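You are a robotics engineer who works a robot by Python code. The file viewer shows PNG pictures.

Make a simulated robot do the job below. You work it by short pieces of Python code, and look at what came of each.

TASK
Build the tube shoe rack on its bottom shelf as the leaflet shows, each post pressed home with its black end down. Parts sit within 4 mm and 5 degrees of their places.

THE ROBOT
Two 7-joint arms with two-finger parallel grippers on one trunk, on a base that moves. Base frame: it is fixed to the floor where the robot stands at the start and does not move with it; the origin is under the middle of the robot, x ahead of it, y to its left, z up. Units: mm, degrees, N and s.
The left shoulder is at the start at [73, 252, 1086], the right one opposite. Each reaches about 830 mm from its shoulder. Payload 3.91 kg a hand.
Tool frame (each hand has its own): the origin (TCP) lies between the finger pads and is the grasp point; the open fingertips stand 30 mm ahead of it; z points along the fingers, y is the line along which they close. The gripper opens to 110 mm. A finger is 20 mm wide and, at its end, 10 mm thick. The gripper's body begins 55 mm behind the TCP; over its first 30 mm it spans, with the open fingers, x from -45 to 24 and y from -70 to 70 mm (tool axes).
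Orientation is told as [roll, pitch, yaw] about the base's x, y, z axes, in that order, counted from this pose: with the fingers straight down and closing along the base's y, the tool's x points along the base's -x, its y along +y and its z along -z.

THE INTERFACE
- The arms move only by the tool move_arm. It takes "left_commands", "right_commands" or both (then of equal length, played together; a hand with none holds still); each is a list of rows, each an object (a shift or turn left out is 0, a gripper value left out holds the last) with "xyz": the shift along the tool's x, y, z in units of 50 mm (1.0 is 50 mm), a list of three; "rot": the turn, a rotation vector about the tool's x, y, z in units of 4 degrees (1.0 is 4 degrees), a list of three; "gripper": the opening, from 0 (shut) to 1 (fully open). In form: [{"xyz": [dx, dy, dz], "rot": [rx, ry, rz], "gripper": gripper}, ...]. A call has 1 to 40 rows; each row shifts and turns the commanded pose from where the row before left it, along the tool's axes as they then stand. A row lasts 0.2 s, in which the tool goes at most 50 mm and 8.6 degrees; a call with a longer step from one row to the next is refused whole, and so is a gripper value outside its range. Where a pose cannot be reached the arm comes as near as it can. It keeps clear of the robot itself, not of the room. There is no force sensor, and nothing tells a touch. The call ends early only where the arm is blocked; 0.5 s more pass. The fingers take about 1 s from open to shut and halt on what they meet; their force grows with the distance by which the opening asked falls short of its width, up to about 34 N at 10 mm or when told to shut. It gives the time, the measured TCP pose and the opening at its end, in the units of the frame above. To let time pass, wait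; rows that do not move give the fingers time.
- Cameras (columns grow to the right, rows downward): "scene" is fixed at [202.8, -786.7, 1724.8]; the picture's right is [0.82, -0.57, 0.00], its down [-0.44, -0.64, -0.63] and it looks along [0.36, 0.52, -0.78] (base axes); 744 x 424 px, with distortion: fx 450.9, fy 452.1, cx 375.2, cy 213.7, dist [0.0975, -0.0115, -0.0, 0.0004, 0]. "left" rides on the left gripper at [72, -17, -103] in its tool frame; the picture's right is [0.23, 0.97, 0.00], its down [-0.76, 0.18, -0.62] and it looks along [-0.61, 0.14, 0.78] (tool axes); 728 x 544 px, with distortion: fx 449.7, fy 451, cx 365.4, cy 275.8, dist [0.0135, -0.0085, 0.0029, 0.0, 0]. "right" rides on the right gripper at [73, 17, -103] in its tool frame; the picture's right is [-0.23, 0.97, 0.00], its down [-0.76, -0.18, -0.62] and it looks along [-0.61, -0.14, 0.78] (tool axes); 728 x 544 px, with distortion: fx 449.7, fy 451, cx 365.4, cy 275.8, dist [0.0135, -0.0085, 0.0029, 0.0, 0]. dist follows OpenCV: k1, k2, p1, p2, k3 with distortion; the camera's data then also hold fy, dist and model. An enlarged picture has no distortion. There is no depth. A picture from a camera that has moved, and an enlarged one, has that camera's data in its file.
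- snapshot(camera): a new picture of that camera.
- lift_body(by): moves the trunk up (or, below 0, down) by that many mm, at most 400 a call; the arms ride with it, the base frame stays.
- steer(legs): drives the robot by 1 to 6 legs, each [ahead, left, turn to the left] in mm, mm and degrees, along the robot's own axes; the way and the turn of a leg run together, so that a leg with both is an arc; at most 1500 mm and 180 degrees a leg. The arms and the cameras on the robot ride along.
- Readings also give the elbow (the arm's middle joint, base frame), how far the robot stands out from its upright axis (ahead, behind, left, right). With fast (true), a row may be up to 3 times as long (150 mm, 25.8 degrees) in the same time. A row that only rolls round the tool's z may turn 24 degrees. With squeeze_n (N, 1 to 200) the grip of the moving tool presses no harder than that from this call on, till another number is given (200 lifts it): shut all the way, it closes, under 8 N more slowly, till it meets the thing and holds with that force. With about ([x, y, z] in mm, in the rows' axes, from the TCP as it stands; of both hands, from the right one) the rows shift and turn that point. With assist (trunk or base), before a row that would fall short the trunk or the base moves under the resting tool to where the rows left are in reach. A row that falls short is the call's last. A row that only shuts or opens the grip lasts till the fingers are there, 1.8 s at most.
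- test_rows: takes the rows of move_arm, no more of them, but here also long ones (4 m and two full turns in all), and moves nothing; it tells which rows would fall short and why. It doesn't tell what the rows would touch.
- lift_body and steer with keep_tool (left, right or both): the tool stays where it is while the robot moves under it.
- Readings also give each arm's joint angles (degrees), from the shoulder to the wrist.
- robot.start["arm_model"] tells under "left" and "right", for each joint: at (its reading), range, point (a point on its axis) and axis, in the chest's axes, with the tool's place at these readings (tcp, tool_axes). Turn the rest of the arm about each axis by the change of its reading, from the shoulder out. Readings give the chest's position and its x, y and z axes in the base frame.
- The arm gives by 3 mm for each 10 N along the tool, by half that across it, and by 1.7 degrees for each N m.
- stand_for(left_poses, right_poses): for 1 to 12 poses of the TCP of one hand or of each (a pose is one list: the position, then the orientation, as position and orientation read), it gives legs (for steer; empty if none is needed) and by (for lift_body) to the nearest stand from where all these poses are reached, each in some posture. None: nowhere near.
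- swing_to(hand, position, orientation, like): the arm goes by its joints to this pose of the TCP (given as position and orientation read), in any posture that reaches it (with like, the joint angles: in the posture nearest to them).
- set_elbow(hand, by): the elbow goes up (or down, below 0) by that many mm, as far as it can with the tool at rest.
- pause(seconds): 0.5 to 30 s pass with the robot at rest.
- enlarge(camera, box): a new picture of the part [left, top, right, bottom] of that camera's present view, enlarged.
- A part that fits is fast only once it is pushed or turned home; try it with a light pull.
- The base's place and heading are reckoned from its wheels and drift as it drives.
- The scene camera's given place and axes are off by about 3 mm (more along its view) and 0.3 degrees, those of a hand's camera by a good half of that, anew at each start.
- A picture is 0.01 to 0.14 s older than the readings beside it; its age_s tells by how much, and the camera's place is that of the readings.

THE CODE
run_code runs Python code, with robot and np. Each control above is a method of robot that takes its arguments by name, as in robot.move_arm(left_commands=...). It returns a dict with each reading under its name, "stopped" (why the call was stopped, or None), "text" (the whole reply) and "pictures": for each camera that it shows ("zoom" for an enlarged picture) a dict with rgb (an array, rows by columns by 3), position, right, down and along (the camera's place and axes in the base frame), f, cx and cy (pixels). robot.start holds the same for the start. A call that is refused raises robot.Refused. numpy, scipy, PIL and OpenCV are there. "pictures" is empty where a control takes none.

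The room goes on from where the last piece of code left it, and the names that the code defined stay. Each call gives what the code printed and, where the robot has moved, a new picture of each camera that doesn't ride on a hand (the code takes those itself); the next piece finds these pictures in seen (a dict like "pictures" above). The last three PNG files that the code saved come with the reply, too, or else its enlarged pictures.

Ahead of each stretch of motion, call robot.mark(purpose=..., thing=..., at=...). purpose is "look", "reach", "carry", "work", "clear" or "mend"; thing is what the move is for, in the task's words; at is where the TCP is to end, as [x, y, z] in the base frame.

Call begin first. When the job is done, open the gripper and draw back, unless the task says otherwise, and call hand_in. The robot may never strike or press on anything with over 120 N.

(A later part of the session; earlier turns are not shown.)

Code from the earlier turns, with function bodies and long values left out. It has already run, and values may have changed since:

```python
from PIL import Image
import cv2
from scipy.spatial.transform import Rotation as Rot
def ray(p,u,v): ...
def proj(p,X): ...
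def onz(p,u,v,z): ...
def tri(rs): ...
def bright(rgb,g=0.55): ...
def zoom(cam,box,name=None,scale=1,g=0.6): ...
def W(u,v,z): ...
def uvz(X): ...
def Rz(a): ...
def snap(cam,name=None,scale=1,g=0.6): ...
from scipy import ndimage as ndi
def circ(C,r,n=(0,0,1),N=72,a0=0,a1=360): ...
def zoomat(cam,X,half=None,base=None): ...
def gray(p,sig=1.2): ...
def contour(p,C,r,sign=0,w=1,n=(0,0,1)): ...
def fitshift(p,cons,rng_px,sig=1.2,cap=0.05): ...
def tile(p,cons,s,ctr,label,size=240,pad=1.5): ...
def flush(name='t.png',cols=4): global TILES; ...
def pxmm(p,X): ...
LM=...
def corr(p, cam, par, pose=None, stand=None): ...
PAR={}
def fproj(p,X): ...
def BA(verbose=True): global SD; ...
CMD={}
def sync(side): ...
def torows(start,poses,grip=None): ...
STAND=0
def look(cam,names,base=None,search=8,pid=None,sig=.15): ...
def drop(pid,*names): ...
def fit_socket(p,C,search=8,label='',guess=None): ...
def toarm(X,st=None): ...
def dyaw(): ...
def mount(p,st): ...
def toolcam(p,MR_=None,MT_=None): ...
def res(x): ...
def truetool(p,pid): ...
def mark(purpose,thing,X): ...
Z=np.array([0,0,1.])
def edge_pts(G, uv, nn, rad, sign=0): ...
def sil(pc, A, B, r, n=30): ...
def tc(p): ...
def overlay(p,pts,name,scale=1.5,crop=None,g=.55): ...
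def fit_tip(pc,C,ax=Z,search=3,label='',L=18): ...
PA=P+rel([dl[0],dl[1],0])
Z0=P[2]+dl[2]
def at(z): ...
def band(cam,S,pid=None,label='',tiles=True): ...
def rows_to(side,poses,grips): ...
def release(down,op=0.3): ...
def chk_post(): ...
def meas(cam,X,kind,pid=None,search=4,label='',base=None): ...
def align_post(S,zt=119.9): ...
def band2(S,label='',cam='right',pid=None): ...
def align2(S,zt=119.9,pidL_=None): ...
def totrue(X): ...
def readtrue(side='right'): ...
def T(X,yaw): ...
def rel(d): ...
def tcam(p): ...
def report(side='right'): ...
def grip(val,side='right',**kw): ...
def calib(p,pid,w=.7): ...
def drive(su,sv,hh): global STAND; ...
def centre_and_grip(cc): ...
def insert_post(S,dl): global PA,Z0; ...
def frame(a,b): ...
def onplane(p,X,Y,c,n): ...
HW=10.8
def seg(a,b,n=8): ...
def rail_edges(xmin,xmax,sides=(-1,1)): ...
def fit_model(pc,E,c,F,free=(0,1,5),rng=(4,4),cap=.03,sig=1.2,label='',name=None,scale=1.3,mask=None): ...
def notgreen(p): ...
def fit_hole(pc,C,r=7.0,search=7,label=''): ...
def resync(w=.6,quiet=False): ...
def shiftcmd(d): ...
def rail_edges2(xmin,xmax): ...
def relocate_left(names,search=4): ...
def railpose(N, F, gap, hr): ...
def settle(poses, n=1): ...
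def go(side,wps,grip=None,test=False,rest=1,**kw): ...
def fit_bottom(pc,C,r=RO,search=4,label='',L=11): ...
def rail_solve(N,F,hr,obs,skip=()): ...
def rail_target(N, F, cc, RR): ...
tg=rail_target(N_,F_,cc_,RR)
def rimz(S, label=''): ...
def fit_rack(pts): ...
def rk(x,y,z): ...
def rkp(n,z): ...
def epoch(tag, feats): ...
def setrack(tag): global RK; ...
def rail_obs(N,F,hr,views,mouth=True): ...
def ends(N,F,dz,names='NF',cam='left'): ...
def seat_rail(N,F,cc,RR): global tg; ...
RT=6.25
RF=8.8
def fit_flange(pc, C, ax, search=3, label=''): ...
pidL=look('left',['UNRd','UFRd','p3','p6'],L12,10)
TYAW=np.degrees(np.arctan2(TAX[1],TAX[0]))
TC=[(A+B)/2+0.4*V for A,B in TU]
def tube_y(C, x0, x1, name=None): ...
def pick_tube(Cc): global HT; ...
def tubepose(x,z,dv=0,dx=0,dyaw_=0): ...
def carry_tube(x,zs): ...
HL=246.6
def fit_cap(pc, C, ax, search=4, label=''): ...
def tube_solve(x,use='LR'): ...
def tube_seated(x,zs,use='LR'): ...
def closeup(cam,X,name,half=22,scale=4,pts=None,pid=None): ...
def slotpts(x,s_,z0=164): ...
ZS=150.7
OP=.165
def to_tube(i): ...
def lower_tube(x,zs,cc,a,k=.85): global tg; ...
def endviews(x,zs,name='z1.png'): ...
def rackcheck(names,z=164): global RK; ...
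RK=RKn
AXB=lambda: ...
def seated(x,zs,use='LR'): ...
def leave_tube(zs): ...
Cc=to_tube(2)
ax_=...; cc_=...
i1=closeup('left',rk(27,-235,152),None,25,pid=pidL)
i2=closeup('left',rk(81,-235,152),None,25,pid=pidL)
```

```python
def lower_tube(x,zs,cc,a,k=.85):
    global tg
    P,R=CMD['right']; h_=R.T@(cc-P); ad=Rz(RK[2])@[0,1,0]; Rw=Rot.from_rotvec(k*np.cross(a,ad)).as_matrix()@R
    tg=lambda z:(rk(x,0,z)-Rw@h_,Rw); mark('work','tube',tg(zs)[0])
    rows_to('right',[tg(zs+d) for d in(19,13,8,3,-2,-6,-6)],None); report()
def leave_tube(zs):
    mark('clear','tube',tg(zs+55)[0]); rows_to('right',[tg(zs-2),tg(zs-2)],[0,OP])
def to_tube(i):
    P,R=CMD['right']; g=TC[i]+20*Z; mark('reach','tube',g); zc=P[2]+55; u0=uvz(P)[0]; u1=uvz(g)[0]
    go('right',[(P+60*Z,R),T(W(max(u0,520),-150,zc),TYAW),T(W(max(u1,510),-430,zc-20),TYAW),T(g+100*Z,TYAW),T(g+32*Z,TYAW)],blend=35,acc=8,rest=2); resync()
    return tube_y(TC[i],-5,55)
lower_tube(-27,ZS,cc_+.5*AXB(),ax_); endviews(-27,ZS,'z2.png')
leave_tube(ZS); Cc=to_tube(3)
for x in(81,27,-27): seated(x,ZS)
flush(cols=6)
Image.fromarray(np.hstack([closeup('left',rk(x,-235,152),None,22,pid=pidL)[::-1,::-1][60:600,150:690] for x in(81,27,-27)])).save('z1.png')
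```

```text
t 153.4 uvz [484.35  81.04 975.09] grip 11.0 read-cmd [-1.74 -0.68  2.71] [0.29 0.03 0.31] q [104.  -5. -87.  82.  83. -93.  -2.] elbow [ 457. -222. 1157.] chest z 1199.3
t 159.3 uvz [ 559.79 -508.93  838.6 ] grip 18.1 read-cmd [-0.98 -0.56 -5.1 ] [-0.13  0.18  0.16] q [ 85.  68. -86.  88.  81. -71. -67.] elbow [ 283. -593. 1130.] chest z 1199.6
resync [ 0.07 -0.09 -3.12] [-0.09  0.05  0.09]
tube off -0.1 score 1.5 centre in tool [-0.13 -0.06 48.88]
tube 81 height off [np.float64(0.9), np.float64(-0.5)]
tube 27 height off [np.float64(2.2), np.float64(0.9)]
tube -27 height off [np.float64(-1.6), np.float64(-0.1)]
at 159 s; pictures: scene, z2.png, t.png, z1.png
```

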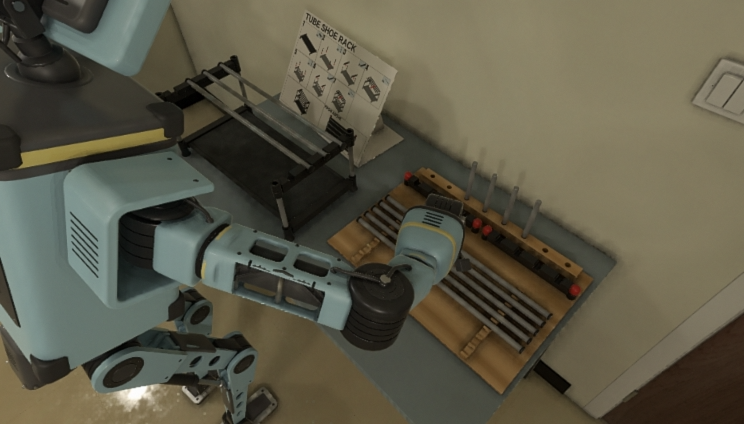

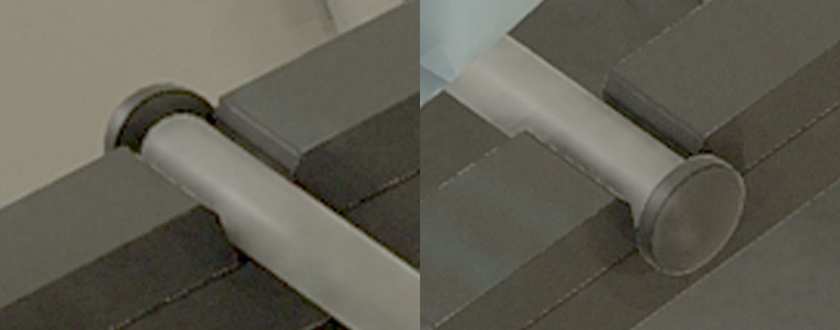

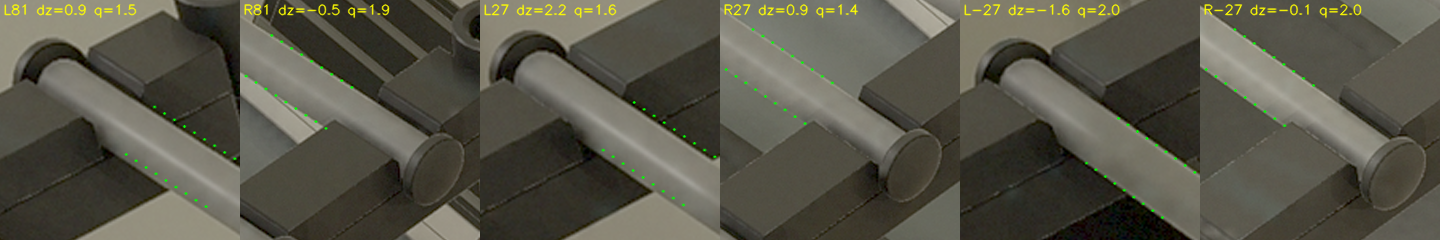

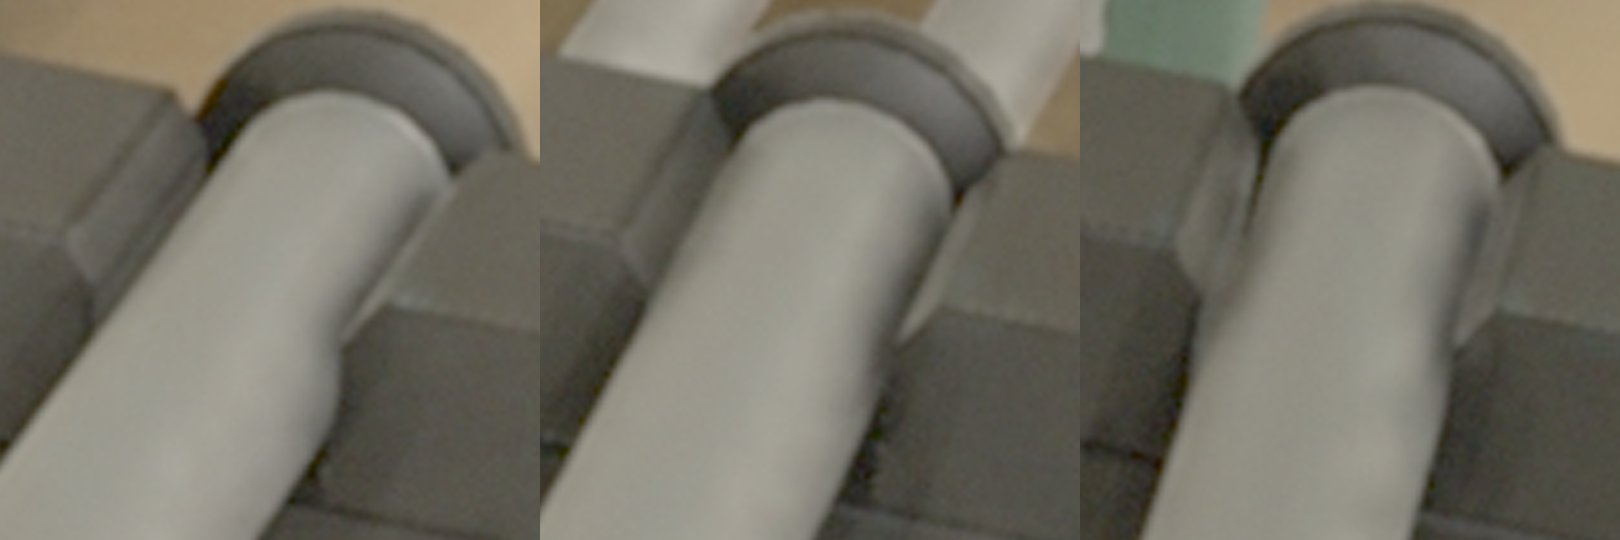

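```python
RKn=rackcheck(['NR','FR','FL','NL']); print(RKn-RK); TILES=[]; RK=RKn; ax=Rz(RK[2])@[0,1,0]
ims=[]
for x in(81,27,-27):
    C=rk(x,HL,ZS); pts=[circ(C,RT,ax,36)[0],np.array([rk(x+t,235-HW,164-19.5) for t in(-6.5,6.5,-12,12,-18,18)])]+slotpts(x,1)[:2]
    ims.append(closeup('scene',rk(x,233,150),None,28,pts=pts)[40:620,130:710])
Image.fromarray(np.hstack(ims)).save('z1.png')
```

```text
NR moved [ 0.1 -0.  -0. ]
FR moved [0.  0.2 0. ]
FL moved [-0.5  0.3  0. ]
NL moved [ 0.2 -0.1  0. ]
[-0.03  0.08  0.04]
at 159 s; pictures: z1.png
```

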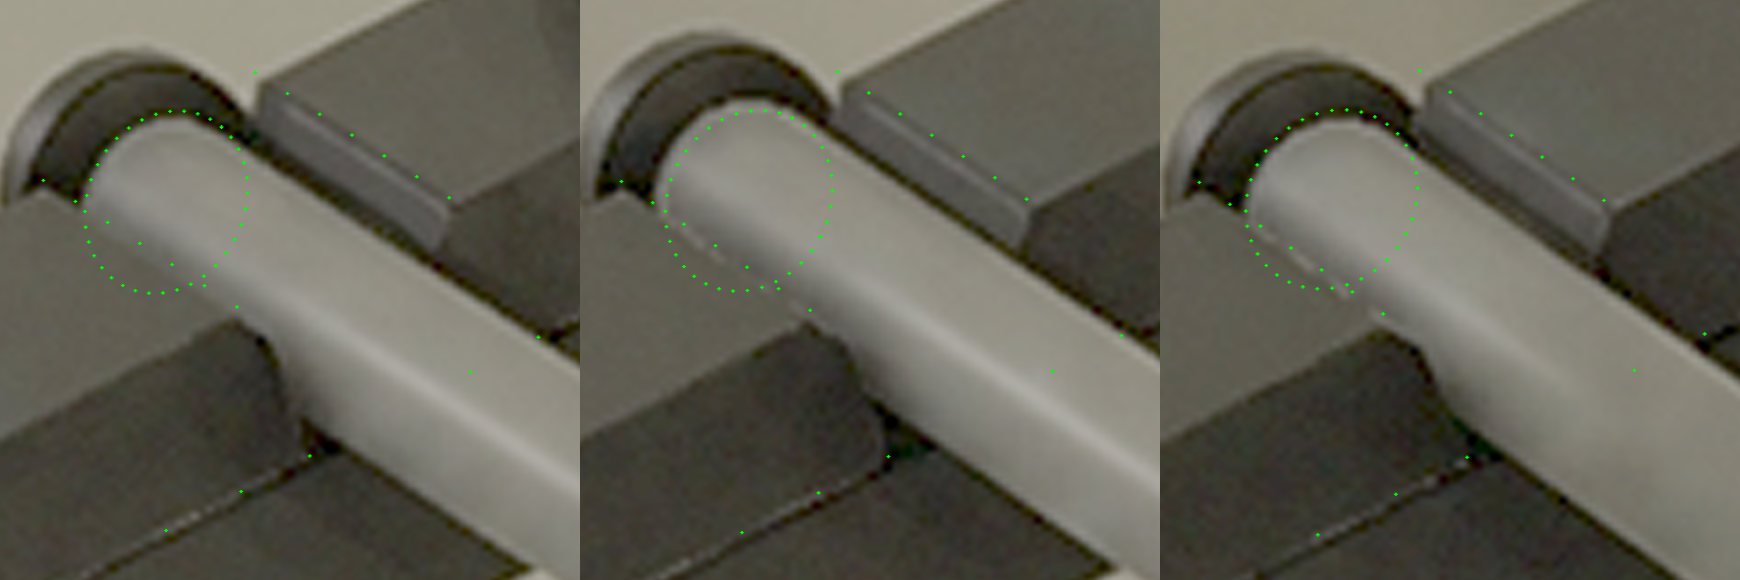

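```python
if pick_tube(Cc):
    carry_tube(-81,ZS); cc_,ax_=tube_solve(-81)
flush()
```

```text
t 160.6 uvz [ 559.89 -508.93  806.6 ] grip 18.1 read-cmd [-0.57  1.52 -0.4 ] [-0.05  0.3   0.16] q [ 82.  66. -86.  84.  80. -67. -68.] elbow [ 288. -584. 1118.] chest z 1199.6
tube off 1.2 score 1.72 centre in tool [ 1.36  0.86 21.75]
t 161.2 uvz [ 559.58 -507.53  808.35] grip 10.9 read-cmd [ 0.08  0.19 -2.05] [-0.02  0.12  0.13] q [ 82.  66. -86.  84.  80. -67. -68.] elbow [ 288. -584. 1118.] chest z 1199.6
tube in tool [ 1.39  0.   21.79]
t 166.2 uvz [ 430.34   79.16 1006.57] grip 10.8 read-cmd [-1.13 -2.25  0.93] [ 0.31 -0.03 -0.04] q [106.  -5. -85.  94.  86. -95.   9.] elbow [ 455. -227. 1171.] chest z 1198.9
resync [ 0.68 -2.26  4.34] [ 0.23 -0.03 -0.04]
vs expected [ 0.14 -0.74  0.07  0.    0.4 ] res [ 0.2  0.4 -0.4 -0.6] | left [  0.69 243.61 181.4 ] right [   0.5  -249.57  176.82] centre [  0.59  -2.98 179.11]
at 166 s; pictures: scene, t.png
```

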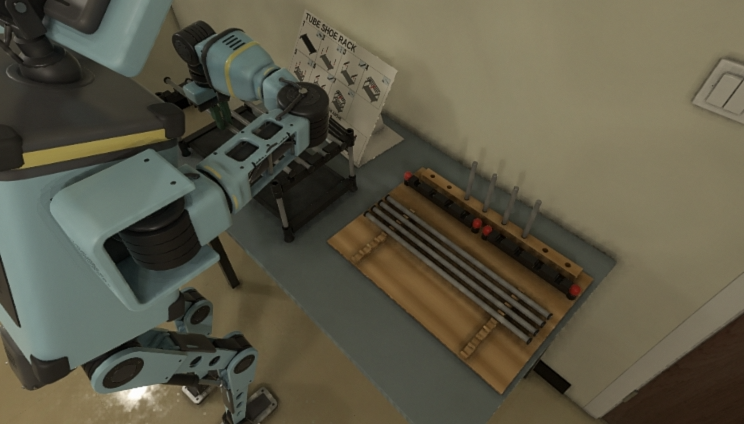

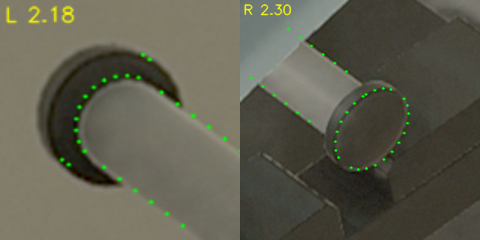

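```python
lower_tube(-81,ZS+1,cc_+AXB(),ax_,k=.7); endviews(-81,ZS,'z2.png')
```

```text
t 167.7 uvz [430.35  79.   977.49] grip 10.8 read-cmd [-1.37 -1.39  2.01] [ 0.56 -0.04 -0.03] q [104.  -5. -88.  93.  83. -93.   8.] elbow [ 456. -225. 1155.] chest z 1198.8
at 168 s; pictures: scene, z2.png
```

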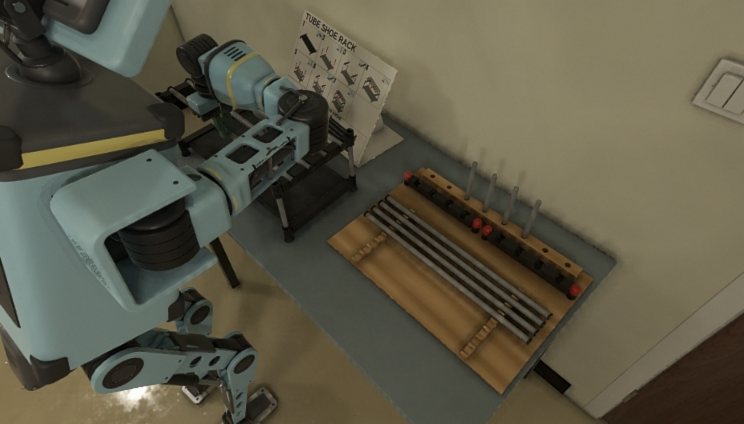

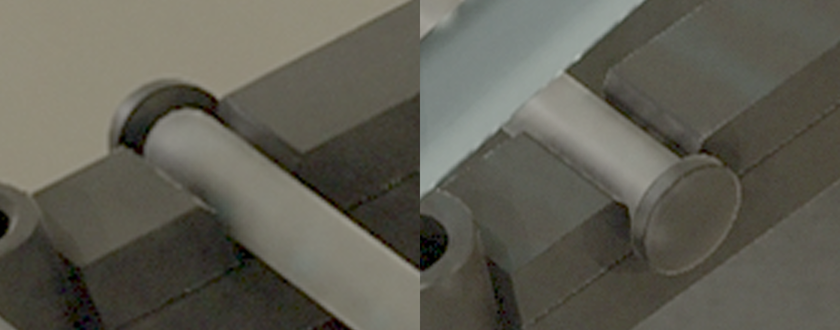

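```python
leave_tube(ZS+1); P,R=CMD['right']; mark('reach','post',LM['p3']-40*Z)
o=go('right',[(P+65*Z,R),T(W(520,-200,1065),70),T(W(520,-680,1050),1)],grip=[OP]*6+[.3]*34,blend=40,rest=0)
epoch('e',{'UNRe':('NR',164),'UFRe':('FR',164),'UFLe':('FL',164),'UNLe':('NL',164)})
look('scene',['UNRe','UFRe','UFLe','UNLe'],None,4)
Image.fromarray(np.hstack([closeup('scene',rk(x,s_*233,150),None,28)[140:520,230:610] for s_ in(1,-1) for x in(27,-81)])).save('z1.png')
o=drive(290,-170,22)
R13=snap('right','r.png')
pidL=look('left',['UNLe','UFLe','UFRe','p3','p6'],None,10); pidR=look('right',['p3','p4','p5'],R13,10); flush(cols=6)
```

```text
t 173.4 uvz [ 520. -680. 1050.] grip 32.9 read-cmd [-0.78 -1.35 -7.1 ] [-0.1  -0.   -0.02] q [100.  83. -70.  75.  86. -99.   4.] elbow [ 221. -620. 1191.] chest z 1198.6
want [139.33  74.02] 32.221951032695756 got [143.3  71.2  33.1] stopped None
t 175.2 uvz [ 791.29 -392.4  1050.  ] grip 32.9 read-cmd [-3.33 -0.02 -6.  ] [ 0.    0.   -0.32] q [100.  83. -70.  76.  86. -99.   4.] elbow [ 487. -438. 1187.] chest z 1199.0
at 175 s; pictures: scene, z1.png, r.png, t.png
```

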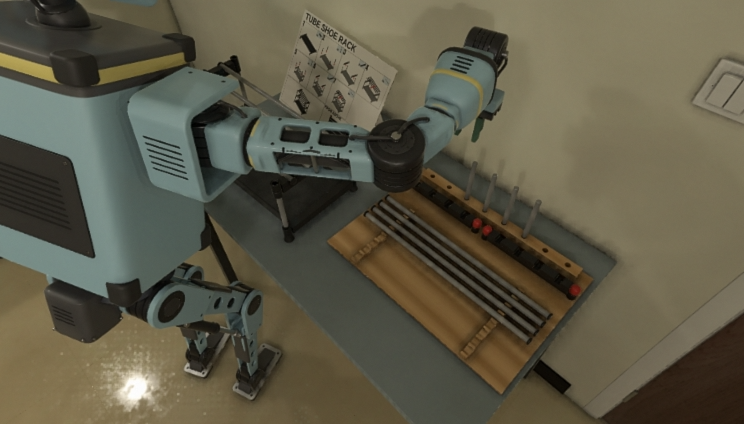

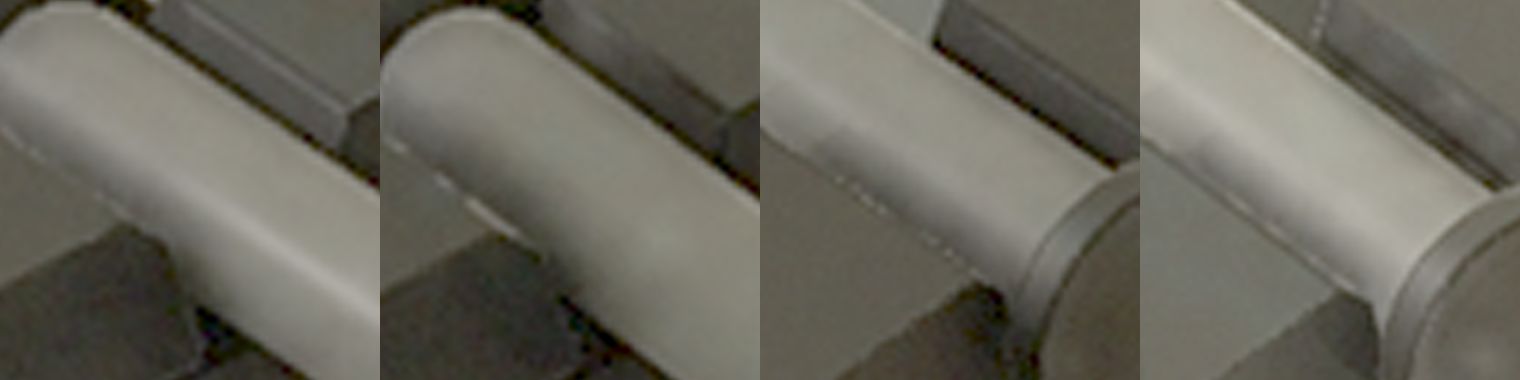

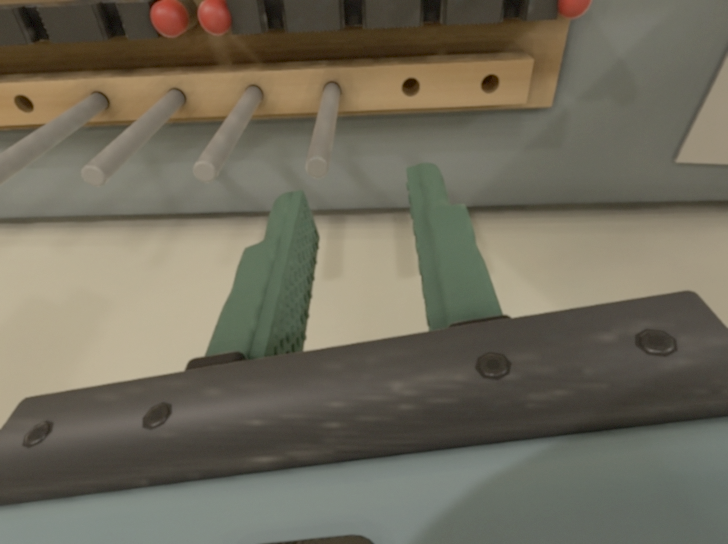

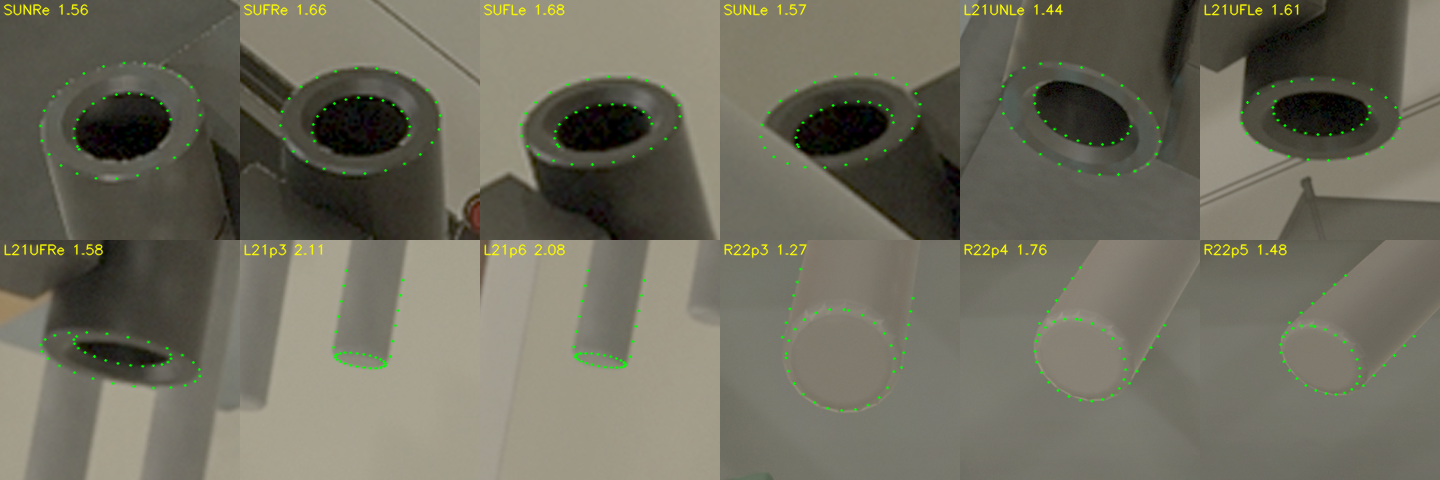

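```python
BA(False); setrack('e'); calib(R13,pidR); print(PAR[('stand',STAND)]); ax=Rz(RK[2])@[0,1,0]
def ends_outside(cam,zs,sg,pid=None,xs=(81,27,-27,-81),base=None):
    base=base or snap(cam); bc=corr(base,cam,PAR,pid,STAND); a=sg*ax
    for x in xs:
        C=rk(x,sg*HL,zs); pc=corr(zoomat(cam,C,base=bc),cam,PAR,pid,STAND)
        w=pc['position']-C; w-=a*(w@a); w/=np.linalg.norm(w); rad=circ(C,1,a)[1]; cons=[]
        for s_,m,wt in((2.7,rad@w>.1,1.),(4.4,rad@w<-.1,.7)):
            uv,nn,_,_=contour(pc,C+s_*a,RF,n=a); cons.append((uv[m],nn[m],0,wt))
        s,q=fitshift(pc,cons,4*pxmm(pc,C),cap=.04); c0=proj(pc,C)[0]; tile(pc,cons,s,c0+s,f'{x} {q:.2f}',pad=2.2,size=330); TILES[-1]=TILES[-1].copy()
        o_,d_=ray(pc,*(c0+s)); X=o_+d_*((C-o_)@a)/(d_@a); print(x,np.round(Rz(-RK[2])@(X-C),1))
ends_outside('left',ZS,1,pidL); flush()
YAW=20.0; g=T(LM['p3']-40*Z,YAW)
o=go('right',[(g[0]+110*Z,g[1]),(g[0]+45*Z,g[1]),g],blend=30,vmax=32,acc=10)
cc=chk_post()
```

```text
rack [489.37 169.45  12.2 ] [('UNRe', array([-0., -0., -0.])), ('UFRe', array([ 0.1, -0.2,  0.1])), ('UFLe', array([-0.2,  0.2,  0.1])), ('UNLe', array([ 0.2,  0.1, -0.1]))]
calib shift [-5.3  -2.41 -3.56] [-0.02  0.11 -0.6 ]
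[ 0.18 -0.68 -0.46]
81 [ 0.5 -0.  -1.1]
27 [ 2.7  0.  -3.6]
-27 [ 0.4  0.  -1.2]
-81 [ 1.3  0.  -2.5]
t 177.5 uvz [ 812.61 -419.27  888.22] grip 32.9 read-cmd [ 0.48 -1.93 -0.22] [0.06 0.13 0.24] q [ 82.  74. -73.  58.  90. -77.  -5.] elbow [ 515. -414. 1145.] chest z 1199.0
post edges mm [-0.6   0.52] centre -0.5610609772827109
at 178 s; pictures: scene, t.png
```

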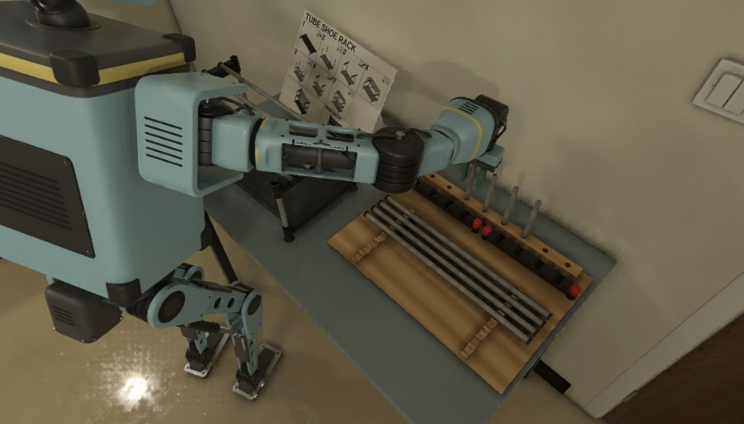

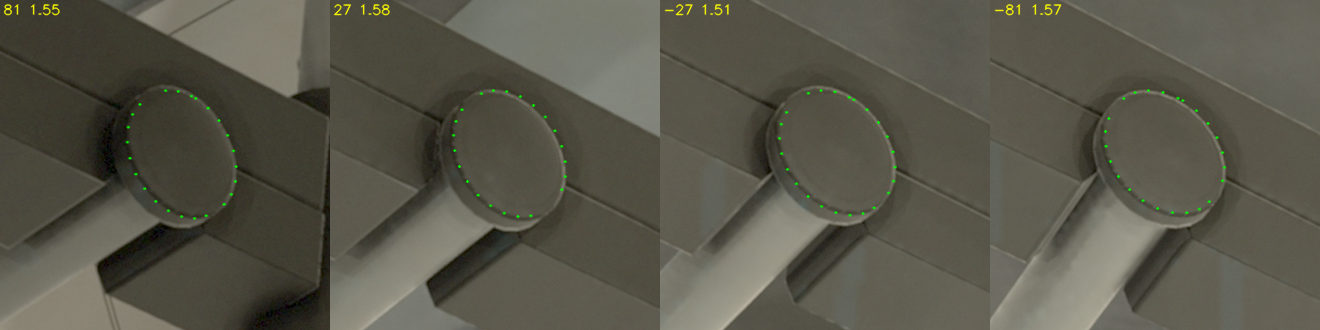

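```python
def carry_post_up(S,via):
    P,R=CMD['right']; mark('carry','post',S+100*Z)
    go('right',[(P+110*Z,R)]+via+[T(S+178*Z,YAW),T(S+152*Z,YAW)],blend=40,acc=12); resync()
grip(0); S=rkp('FL',164)
carry_post_up(S,[T(W(740,-330,1135),YAW),T(W(650,-60,1160),YAW),T(W(628,270,1160),YAW)])
dl=align2(S); flush()
```

```text
t 178.3 uvz [ 812.61 -419.27  888.22] grip 11.6 read-cmd [ 0.58 -1.83 -0.32] [ 0.13 -0.06 -0.26] q [ 82.  74. -73.  58.  90. -77.  -5.] elbow [ 515. -414. 1145.] chest z 1199.0
t 184.0 uvz [ 622.81  320.25 1126.06] grip 11.6 read-cmd [-1.09 -0.43 -1.86] [ 0.13 -0.06 -0.26] q [122.  -8. -86.  52.  98. -99.  74.] elbow [ 556.   26. 1260.] chest z 1199.3
resync [-0.17  0.5   0.34] [ 0.09  0.06 -0.49]
one cam [  1.63  -0.3  -32.44] two cams [  1.52  -0.3  -32.11] err [0. 0.]
at 184 s; pictures: scene, t.png
```

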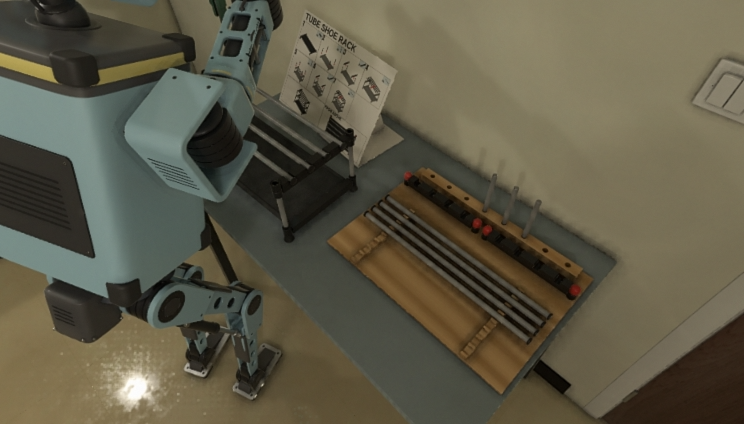

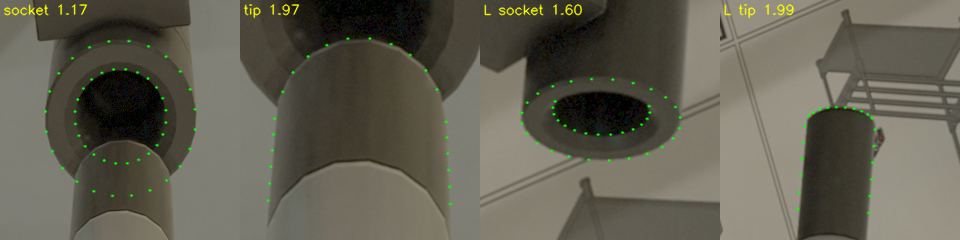

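```python
RP=6.1
rimz(rkp('FL',0),'shelf FL'); rimz(S,'rail FL')
print(insert_post(S,dl)); band2(S,'left','left',pidL); rimz(rkp('FL',0),'shelf FL'); rimz(S,'rail FL'); flush()
```

```text
shelf FL socket height 0.9 side 0.3 q 1.62
rail FL socket height 0.5 side 0.1 q 1.25
t 185.4 uvz [ 624.08  320.18 1086.29] grip 11.6 read-cmd [ 1.23 -1.41 -2.29] [0.03 0.32 0.03] q [119.  -7. -89.  55.  97. -95.  75.] elbow [ 564.   22. 1244.] chest z 1199.1
entered band above rim 19.0 q 1.28
t 186.5 uvz [ 624.08  320.18 1064.29] grip 11.6 read-cmd [ 0.43 -1.5   7.11] [ 0.64  0.11 -0.17] q [118.  -6. -89.  56.  96. -94.  76.] elbow [ 566.   18. 1234.] chest z 1199.7
pressed band above rim 5.4 q 1.19
t 187.3 uvz [ 624.08  320.18 1077.29] grip 11.6 read-cmd [ 0.84 -0.91 -3.69] [ 0.11 -0.19 -0.07] q [118.  -6. -89.  56.  96. -94.  76.] elbow [ 565.   22. 1237.] chest z 1200.0
pulled band above rim 5.8 q 1.28
True
left band above rim 5.8 q 1.53
shelf FL socket height 5.1 side 0.2 q 1.58
rail FL socket height 5.5 side 0.1 q 1.5
at 187 s; pictures: scene, t.png
```

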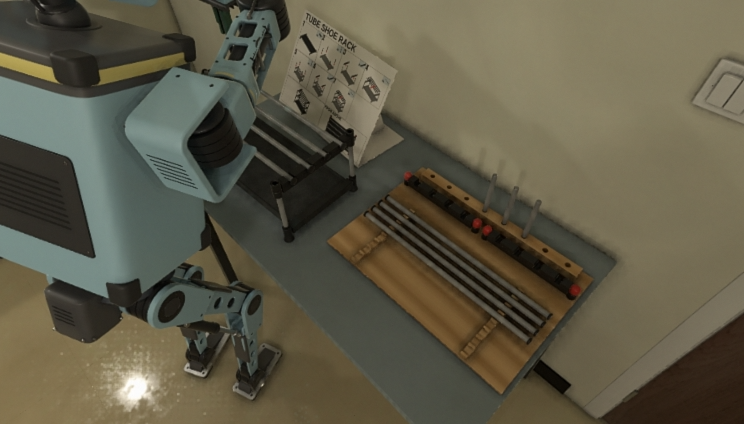

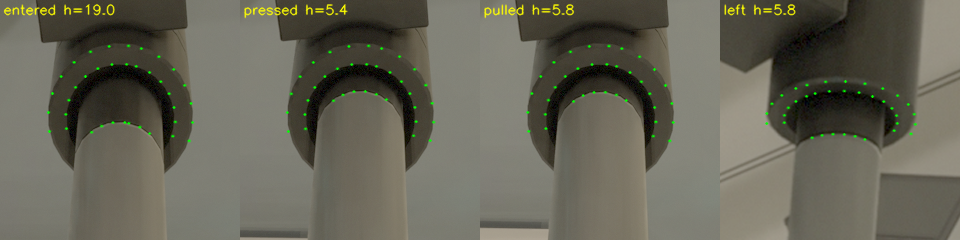

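```python
def bigleft(box): return zoom('left',box)
BX=[[400,10,521,100],[400,110,521,200],[500,40,621,130]]
A_=[bigleft(b_) for b_ in BX]
mark('clear','post',at(Z0+80)); release(3)
B_2=[bigleft(b_) for b_ in BX]
def flow(a,b,c,r=35):
    ga=cv2.GaussianBlur(a['rgb'].mean(2).astype(np.float32),(0,0),1.5);gb=cv2.GaussianBlur(b['rgb'].mean(2).astype(np.float32),(0,0),1.5)
    u,v=int(c[0]),int(c[1]); t=ga[max(0,v-r):v+r,max(0,u-r):u+r]; m=cv2.matchTemplate(gb,t,cv2.TM_CCOEFF_NORMED); _,mx,_,loc=cv2.minMaxLoc(m); return loc[0]-max(0,u-r),loc[1]-max(0,v-r),round(mx,2)
for k,X,n in[(0,rkp('FL',0),'shelf socket'),(0,rkp('FL',-45),'foot'),(1,rkp('FL',164),'rail socket'),(1,rkp('FL',122),'rail bottom')]:
    pc=corr(A_[k],'left',PAR,pidL,STAND); c=proj(pc,X)[0]; print(n,np.round(c),flow(A_[k],B_2[k],c,55),round(pxmm(pc,X),1))
print('leaflet corner',flow(A_[2],B_2[2],((525-500)*6,(80-40)*6),60))
Image.fromarray(np.hstack([bright(A_[0]['rgb'],.5),bright(B_2[0]['rgb'],.5)])).save('z1.png')
```

```text
shelf socket [367. 299.] (1, 2, 1.0) 4.7
foot [380. 133.] (1, 2, 0.99) 4.6
rail socket [314. 373.] (2, -7, 0.99) 5.1
rail bottom [328. 189.] (2, 0, 0.91) 5.0
leaflet corner (2, 2, 1.0)
at 188 s; pictures: scene, z1.png
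```

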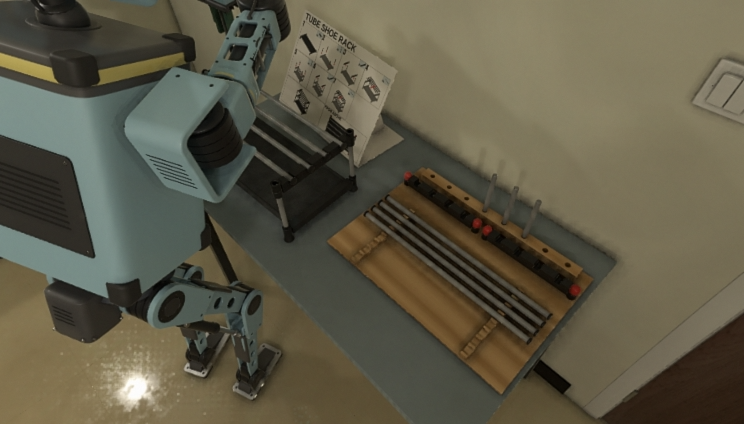

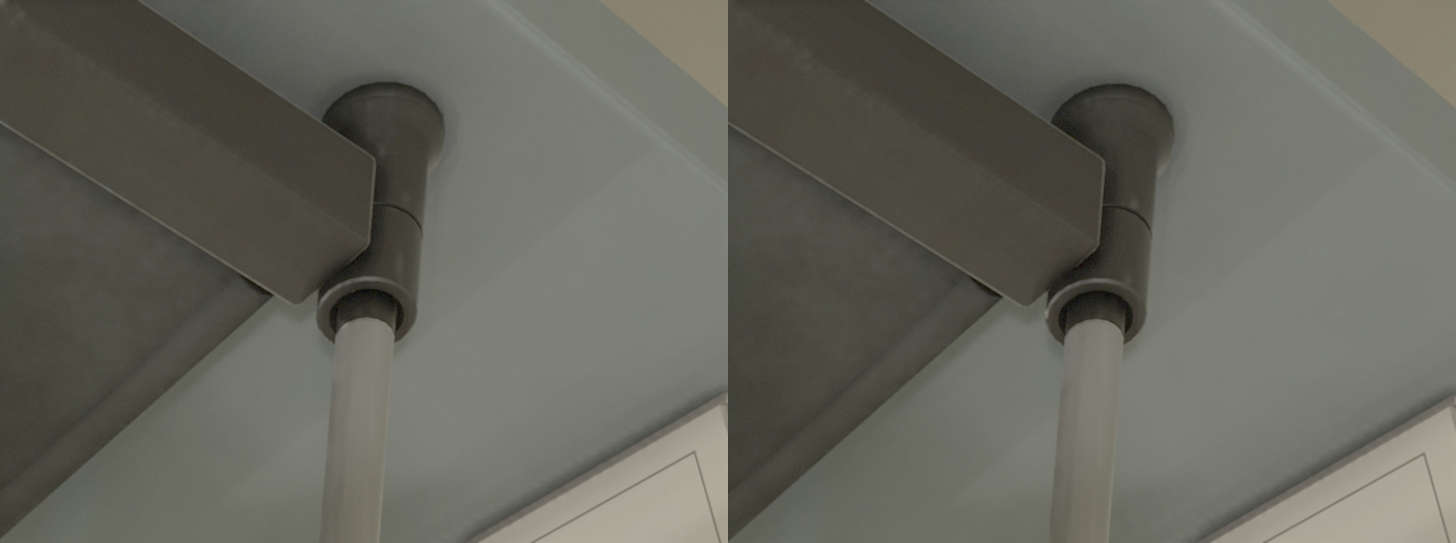

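```python
def fetch_post(n,via):
    P,R=CMD['right']; g=T(LM[n]-40*Z,YAW); mark('reach','post',g[0])
    go('right',[(P+112*Z,R)]+via+[(g[0]+135*Z,g[1]),(g[0]+45*Z,g[1]),g],blend=30,acc=10)
    cc=chk_post()
    if abs(cc)>4: print('OFF'); return False
    if abs(cc)>1.2: centre_and_grip(cc)
    else: grip(0)
    return True
if fetch_post('p4',[T(W(680,-100,1150),YAW)]):
    pidL=look('left',['p6','UNLe'],None,6); drop(pidL,'UNLe'); S=rkp('NL',164)
    carry_post_up(S,[T(W(720,-380,1135),YAW),T(W(590,-60,1160),YAW),T(W(410,270,1160),YAW)])
    dl=align2(S)
flush(cols=6)
```

```text
t 194.3 uvz [ 812.49 -479.1   888.32] grip 33.2 read-cmd [ 4.06  1.08 -1.42] [ 0.1  -0.28  0.24] q [ 94.  72. -91.  42. 100. -74. -19.] elbow [ 527. -402. 1154.] chest z 1200.3
post edges mm [ 2.69 -1.63] centre 2.160084762538437
t 195.5 uvz [ 812.49 -479.1   888.32] grip 11.3 read-cmd [ 3.75  0.09 -0.62] [ 0.48 -0.14  0.24] q [ 93.  72. -91.  41. 100. -75. -20.] elbow [ 528. -401. 1154.] chest z 1200.3
t 202.1 uvz [ 382.97  311.45 1126.06] grip 11.3 read-cmd [ 1.93 -4.85 -1.36] [-0.02 -0.22  0.34] q [131. -12. -86.  89. 110. -90. 114.] elbow [ 532.   43. 1305.] chest z 1198.2
resync [ 1.96 -6.03  0.92] [ 0.08 -0.07  0.12]
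one cam [ -3.21   7.06 -33.02] two cams [ -5.26   6.65 -35.21] err [2.7 2.7]
at 202 s; pictures: scene, t.png
```

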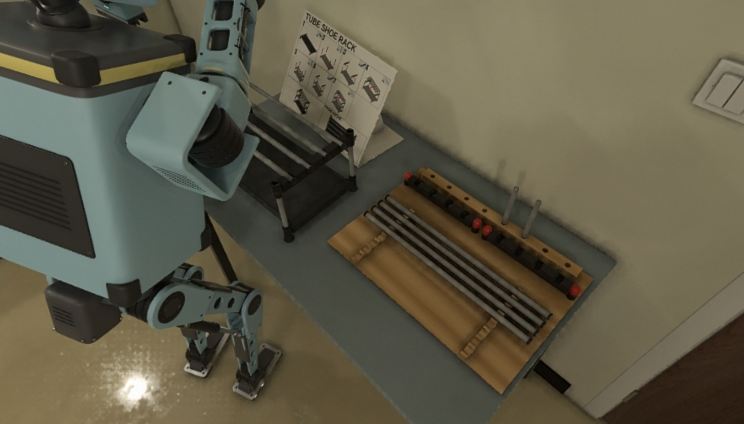

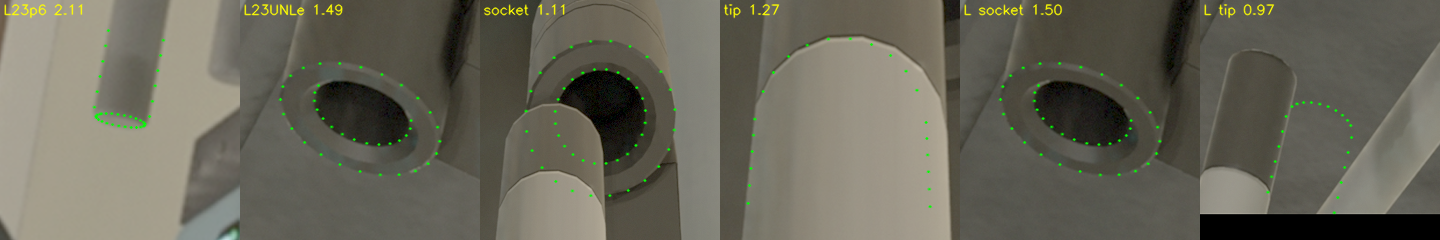

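```python
def post_pose(S,x0=0.):
    base=snap('right'); bc,P,R=tcam(base); tip=P+R@[x0,0,119.9]
    p=zoomat('right',tip-8*Z,base=bc); pc=tcam(p)[0]
    us=fit_socket(pc,S,6,'socket'); ut=fit_tip(pc,tip,search=3.5,label='tip')
    sh=S-onz(pc,*us,S[2]); pc['position']=pc['position']+sh; r1=ray(pc,*ut); X1=onz(pc,*ut,tip[2])
    base=snap('left'); bl=corr(base,'left',PAR,pidL,STAND); p=zoomat('left',S+15*Z,base=bl); pl=corr(p,'left',PAR,pidL,STAND)
    us=fit_socket(pl,S,5,'L socket'); o_,d_=ray(pl,*us); e_=S-o_; shl=e_-d_*(e_@d_)
    pl=corr(zoomat('left',X1+25*Z,base=bl),'left',PAR,pidL,STAND); pl['position']=pl['position']+shl
    ut=fit_tip(pl,X1,search=5,label='L tip'); X,er=tri([r1,ray(pl,*ut)])
    # tilt from the outlines in both cameras
    pr=tcam(zoom('right',[280,80,440,200]))[0]; pr['position']=pr['position']+sh
    pl2=corr(zoomat('left',X+45*Z,half=90,base=bl),'left',PAR,pidL,STAND); pl2['position']=pl2['position']+shl
    Gs=[(q,np.gradient(gray(q,1.2))) for q in(pr,pl2)]
    def sc(t):
        a=np.array([np.radians(t[0]),np.radians(t[1]),1]); tot=0
        for q,(gy,gx) in Gs:
            for uv,nn in sil(q,X+30*a,X+80*a,RP,40):
                w=uv.T[::-1]; tot+=np.mean(np.abs(np.tanh((ndi.map_coordinates(gx,w,order=1)*nn[:,0]+ndi.map_coordinates(gy,w,order=1)*nn[:,1])/.04)))
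        return tot
    ts=np.arange(-4,4.01,.2); best=max((sc((a,b)),a,b) for a in ts for b in ts)
    a=np.array([np.radians(best[1]),np.radians(best[2]),1]); tile(pl2,[(uv,nn,0,1) for uv,nn in sil(pl2,X+3*a,X+85*a,RP,40)],np.zeros(2),proj(pl2,X+45*a)[0],'tilt',pad=1.1)
    print('one cam',S-X1,'two cams',S-X,'err',np.array(er),'tilt',np.round(best,2),'tip in tool',R.T@(X-sh-P)); return S-X,a/np.linalg.norm(a),X-sh
dl,a_,Xt=post_pose(S,6); flush(cols=5); snap('right','r.png')
```

```text
one cam [  5.46   7.09 -33.02] two cams [  4.73   7.01 -31.8 ] err [0.34 0.34] tilt [3.32 0.   0.  ] tip in tool [  4.99  -0.21 121.11]
at 202 s; pictures: t.png, r.png
```

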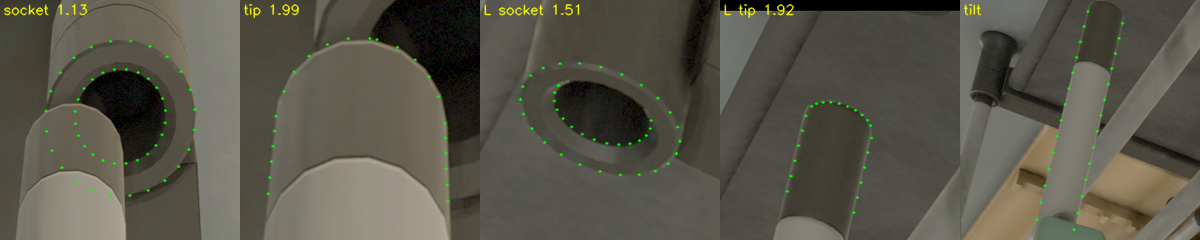

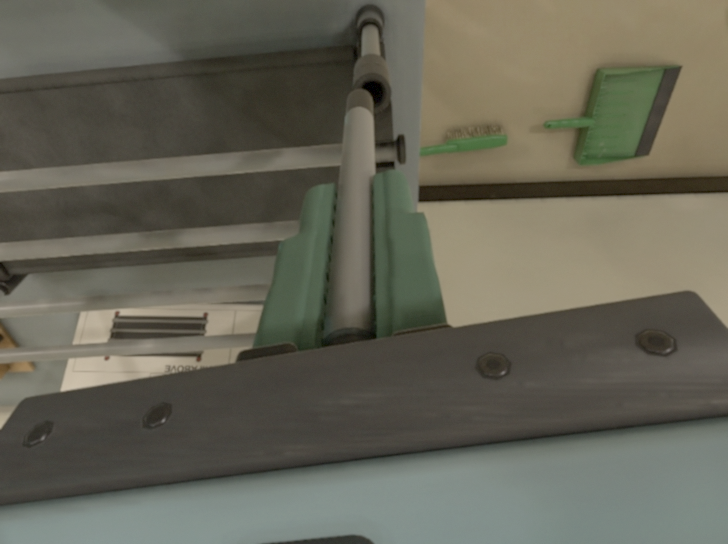

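```python
P,R=CMD['right']; Pn=P+[dl[0],dl[1]-1.0,dl[2]+14]
rows_to('right',[(P+(Pn-P)*k,R) for k in(.35,.75,1,1)],None); report(); resync()
dl,a_,Xt=post_pose(S,5); flush(cols=5)
```

```text
t 203.1 uvz [ 390.64  310.51 1109.18] grip 11.3 read-cmd [-2.14  0.11 -3.08] [-0.07 -0.18  0.27] q [129. -12. -88.  89. 108. -89. 113.] elbow [ 532.   40. 1292.] chest z 1198.2
resync [-0.71  0.77 -2.06] [0.   0.   0.07]
one cam [  0.61   1.34 -13.16] two cams [ -0.     1.26 -12.61] err [0.42 0.42] tilt [3.58 0.   0.  ] tip in tool [  5.17  -0.18 120.45]
at 203 s; pictures: scene, t.png
```

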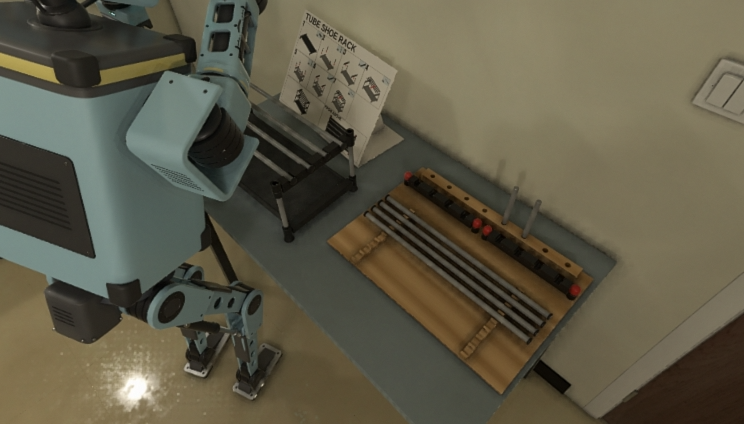

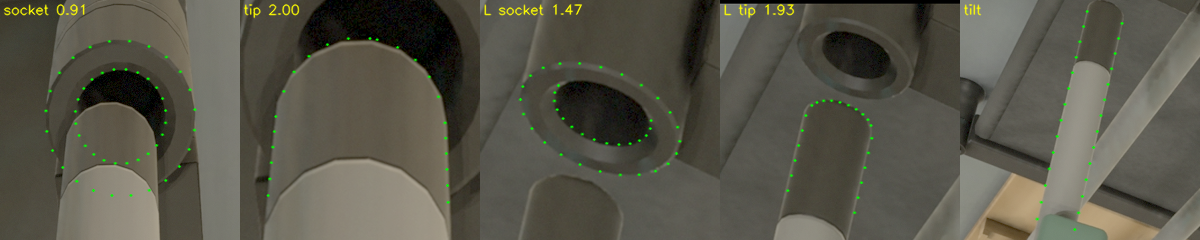

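```python
def insert_post(S,dl):
    global PA,Z0
    P,R=CMD['right']; PA=P+rel([dl[0],dl[1],0]); Z0=P[2]+dl[2]
    mark('work','post',at(Z0-20))
    rows_to('right',[(at(Z0+z),R) for z in(21,11,4,-2,-8) if z<-dl[2]-4],None); report(); hb=band2(S,'entered')
    if hb>21: print('NOT ENTERED'); return False
    rows_to('right',[(at(Z0+z),R) for z in(-16,-22,-27,-30.5)],None); report(); hb=band2(S,'pressed')
    if hb>7: print('NOT HOME'); return False
    rows_to('right',[(at(Z0+z),R) for z in(-23,-17)],None); report(); h2=band2(S,'pulled')
    return abs(h2-hb)<1.2
print(insert_post(S,dl)); band2(S,'left','left',pidL); flush()
```

```text
t 204.1 uvz [ 390.15  312.52 1086.51] grip 11.3 read-cmd [-1.3  -0.19 -2.11] [-0.07 -0.18  0.23] q [127. -13. -90.  89. 106. -87. 114.] elbow [ 534.   46. 1284.] chest z 1198.2
entered band above rim 17.5 q 1.3
t 205.1 uvz [ 390.15  312.52 1064.01] grip 11.3 read-cmd [-1.09  1.21  9.69] [-0.04 -0.27  0.23] q [126. -13. -91.  90. 105. -86. 114.] elbow [ 536.   49. 1275.] chest z 1199.4
pressed band above rim 5.7 q 1.18
t 206.0 uvz [ 390.15  312.52 1077.51] grip 11.3 read-cmd [ 0.41  0.4  -1.81] [-0.27  0.07  0.13] q [127. -13. -91.  89. 106. -86. 114.] elbow [ 536.   47. 1281.] chest z 1197.2
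pulled band above rim 23.3 q 0.55
False
left band above rim 5.7 q 1.49
at 206 s; pictures: scene, t.png
```

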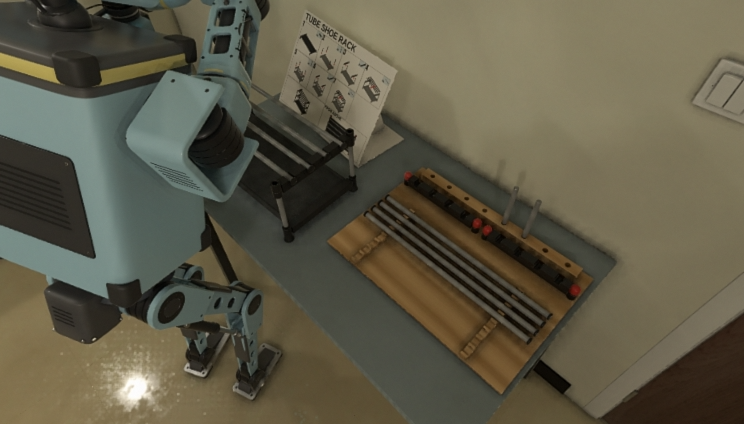

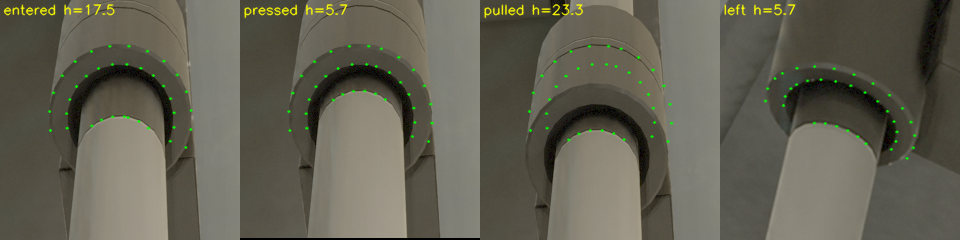

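```python
def release_check(S):
    base=snap('left'); u,v=proj(corr(base,'left',PAR,pidL,STAND),S)[0]; bx=[u-60,v-45,u+61,v+45]; A=zoom('left',bx)
    mark('clear','post',at(Z0+80)); release(3); B=zoom('left',bx); pc=corr(A,'left',PAR,pidL,STAND)
    print('socket moved on release (px)',flow(A,B,proj(pc,S)[0],50),'px/mm',round(pxmm(pc,S),1)); band2(S,'at rest','left',pidL); TILES.pop()
release_check(S)
P,R=CMD['right']; mark('reach','post',LM['p6']-40*Z)
o=go('right',[(P+115*Z,R),T(W(600,-40,1150),YAW),T(W(790,-270,1050),YAW)],blend=45,rest=0)
o=drive(250,-530,22)
R14=snap('right','r.png');L14=snap('left','l.png')
epoch('f',{'UNRf':('NR',164),'UFRf':('FR',164)})
pidL=look('left',['UNRf','UFRf','p5','p6'],L14,10); pidR=look('right',['p5','p6'],R14,10); look('scene',['UFRf'],None,4); flush()
```

```text
socket moved on release (px) (-2, -10, 1.0) px/mm 6.4
at rest band above rim 5.6 q 1.49
Traceback (most recent call last):
  File "code92", line 8, in <module>
    o=go('right',[(P+115*Z,R),T(W(600,-40,1150),YAW),T(W(790,-270,1050),YAW)],blend=45,rest=0)
  File "code54", line 12, in go
    o=rows_to(side,poses,grip); report(side); return o
  File "code34", line 4, in rows_to
    if 'every row is in reach' not in t: raise RuntimeError(t)
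                                         ^^^^^^^^^^^^^^^^^^^^^
RuntimeError: right hand would fall short: row 3 (row 3: the arm would meet the robot's body; short by 10.0 mm and 0.0 degrees; another posture of the arm reaches the last pose; with assist the robot looks for a place from which the rows are in reach)
at 207 s; pictures: scene, 738_zoom.png, 741_zoom.png, 743_zoom.png
```

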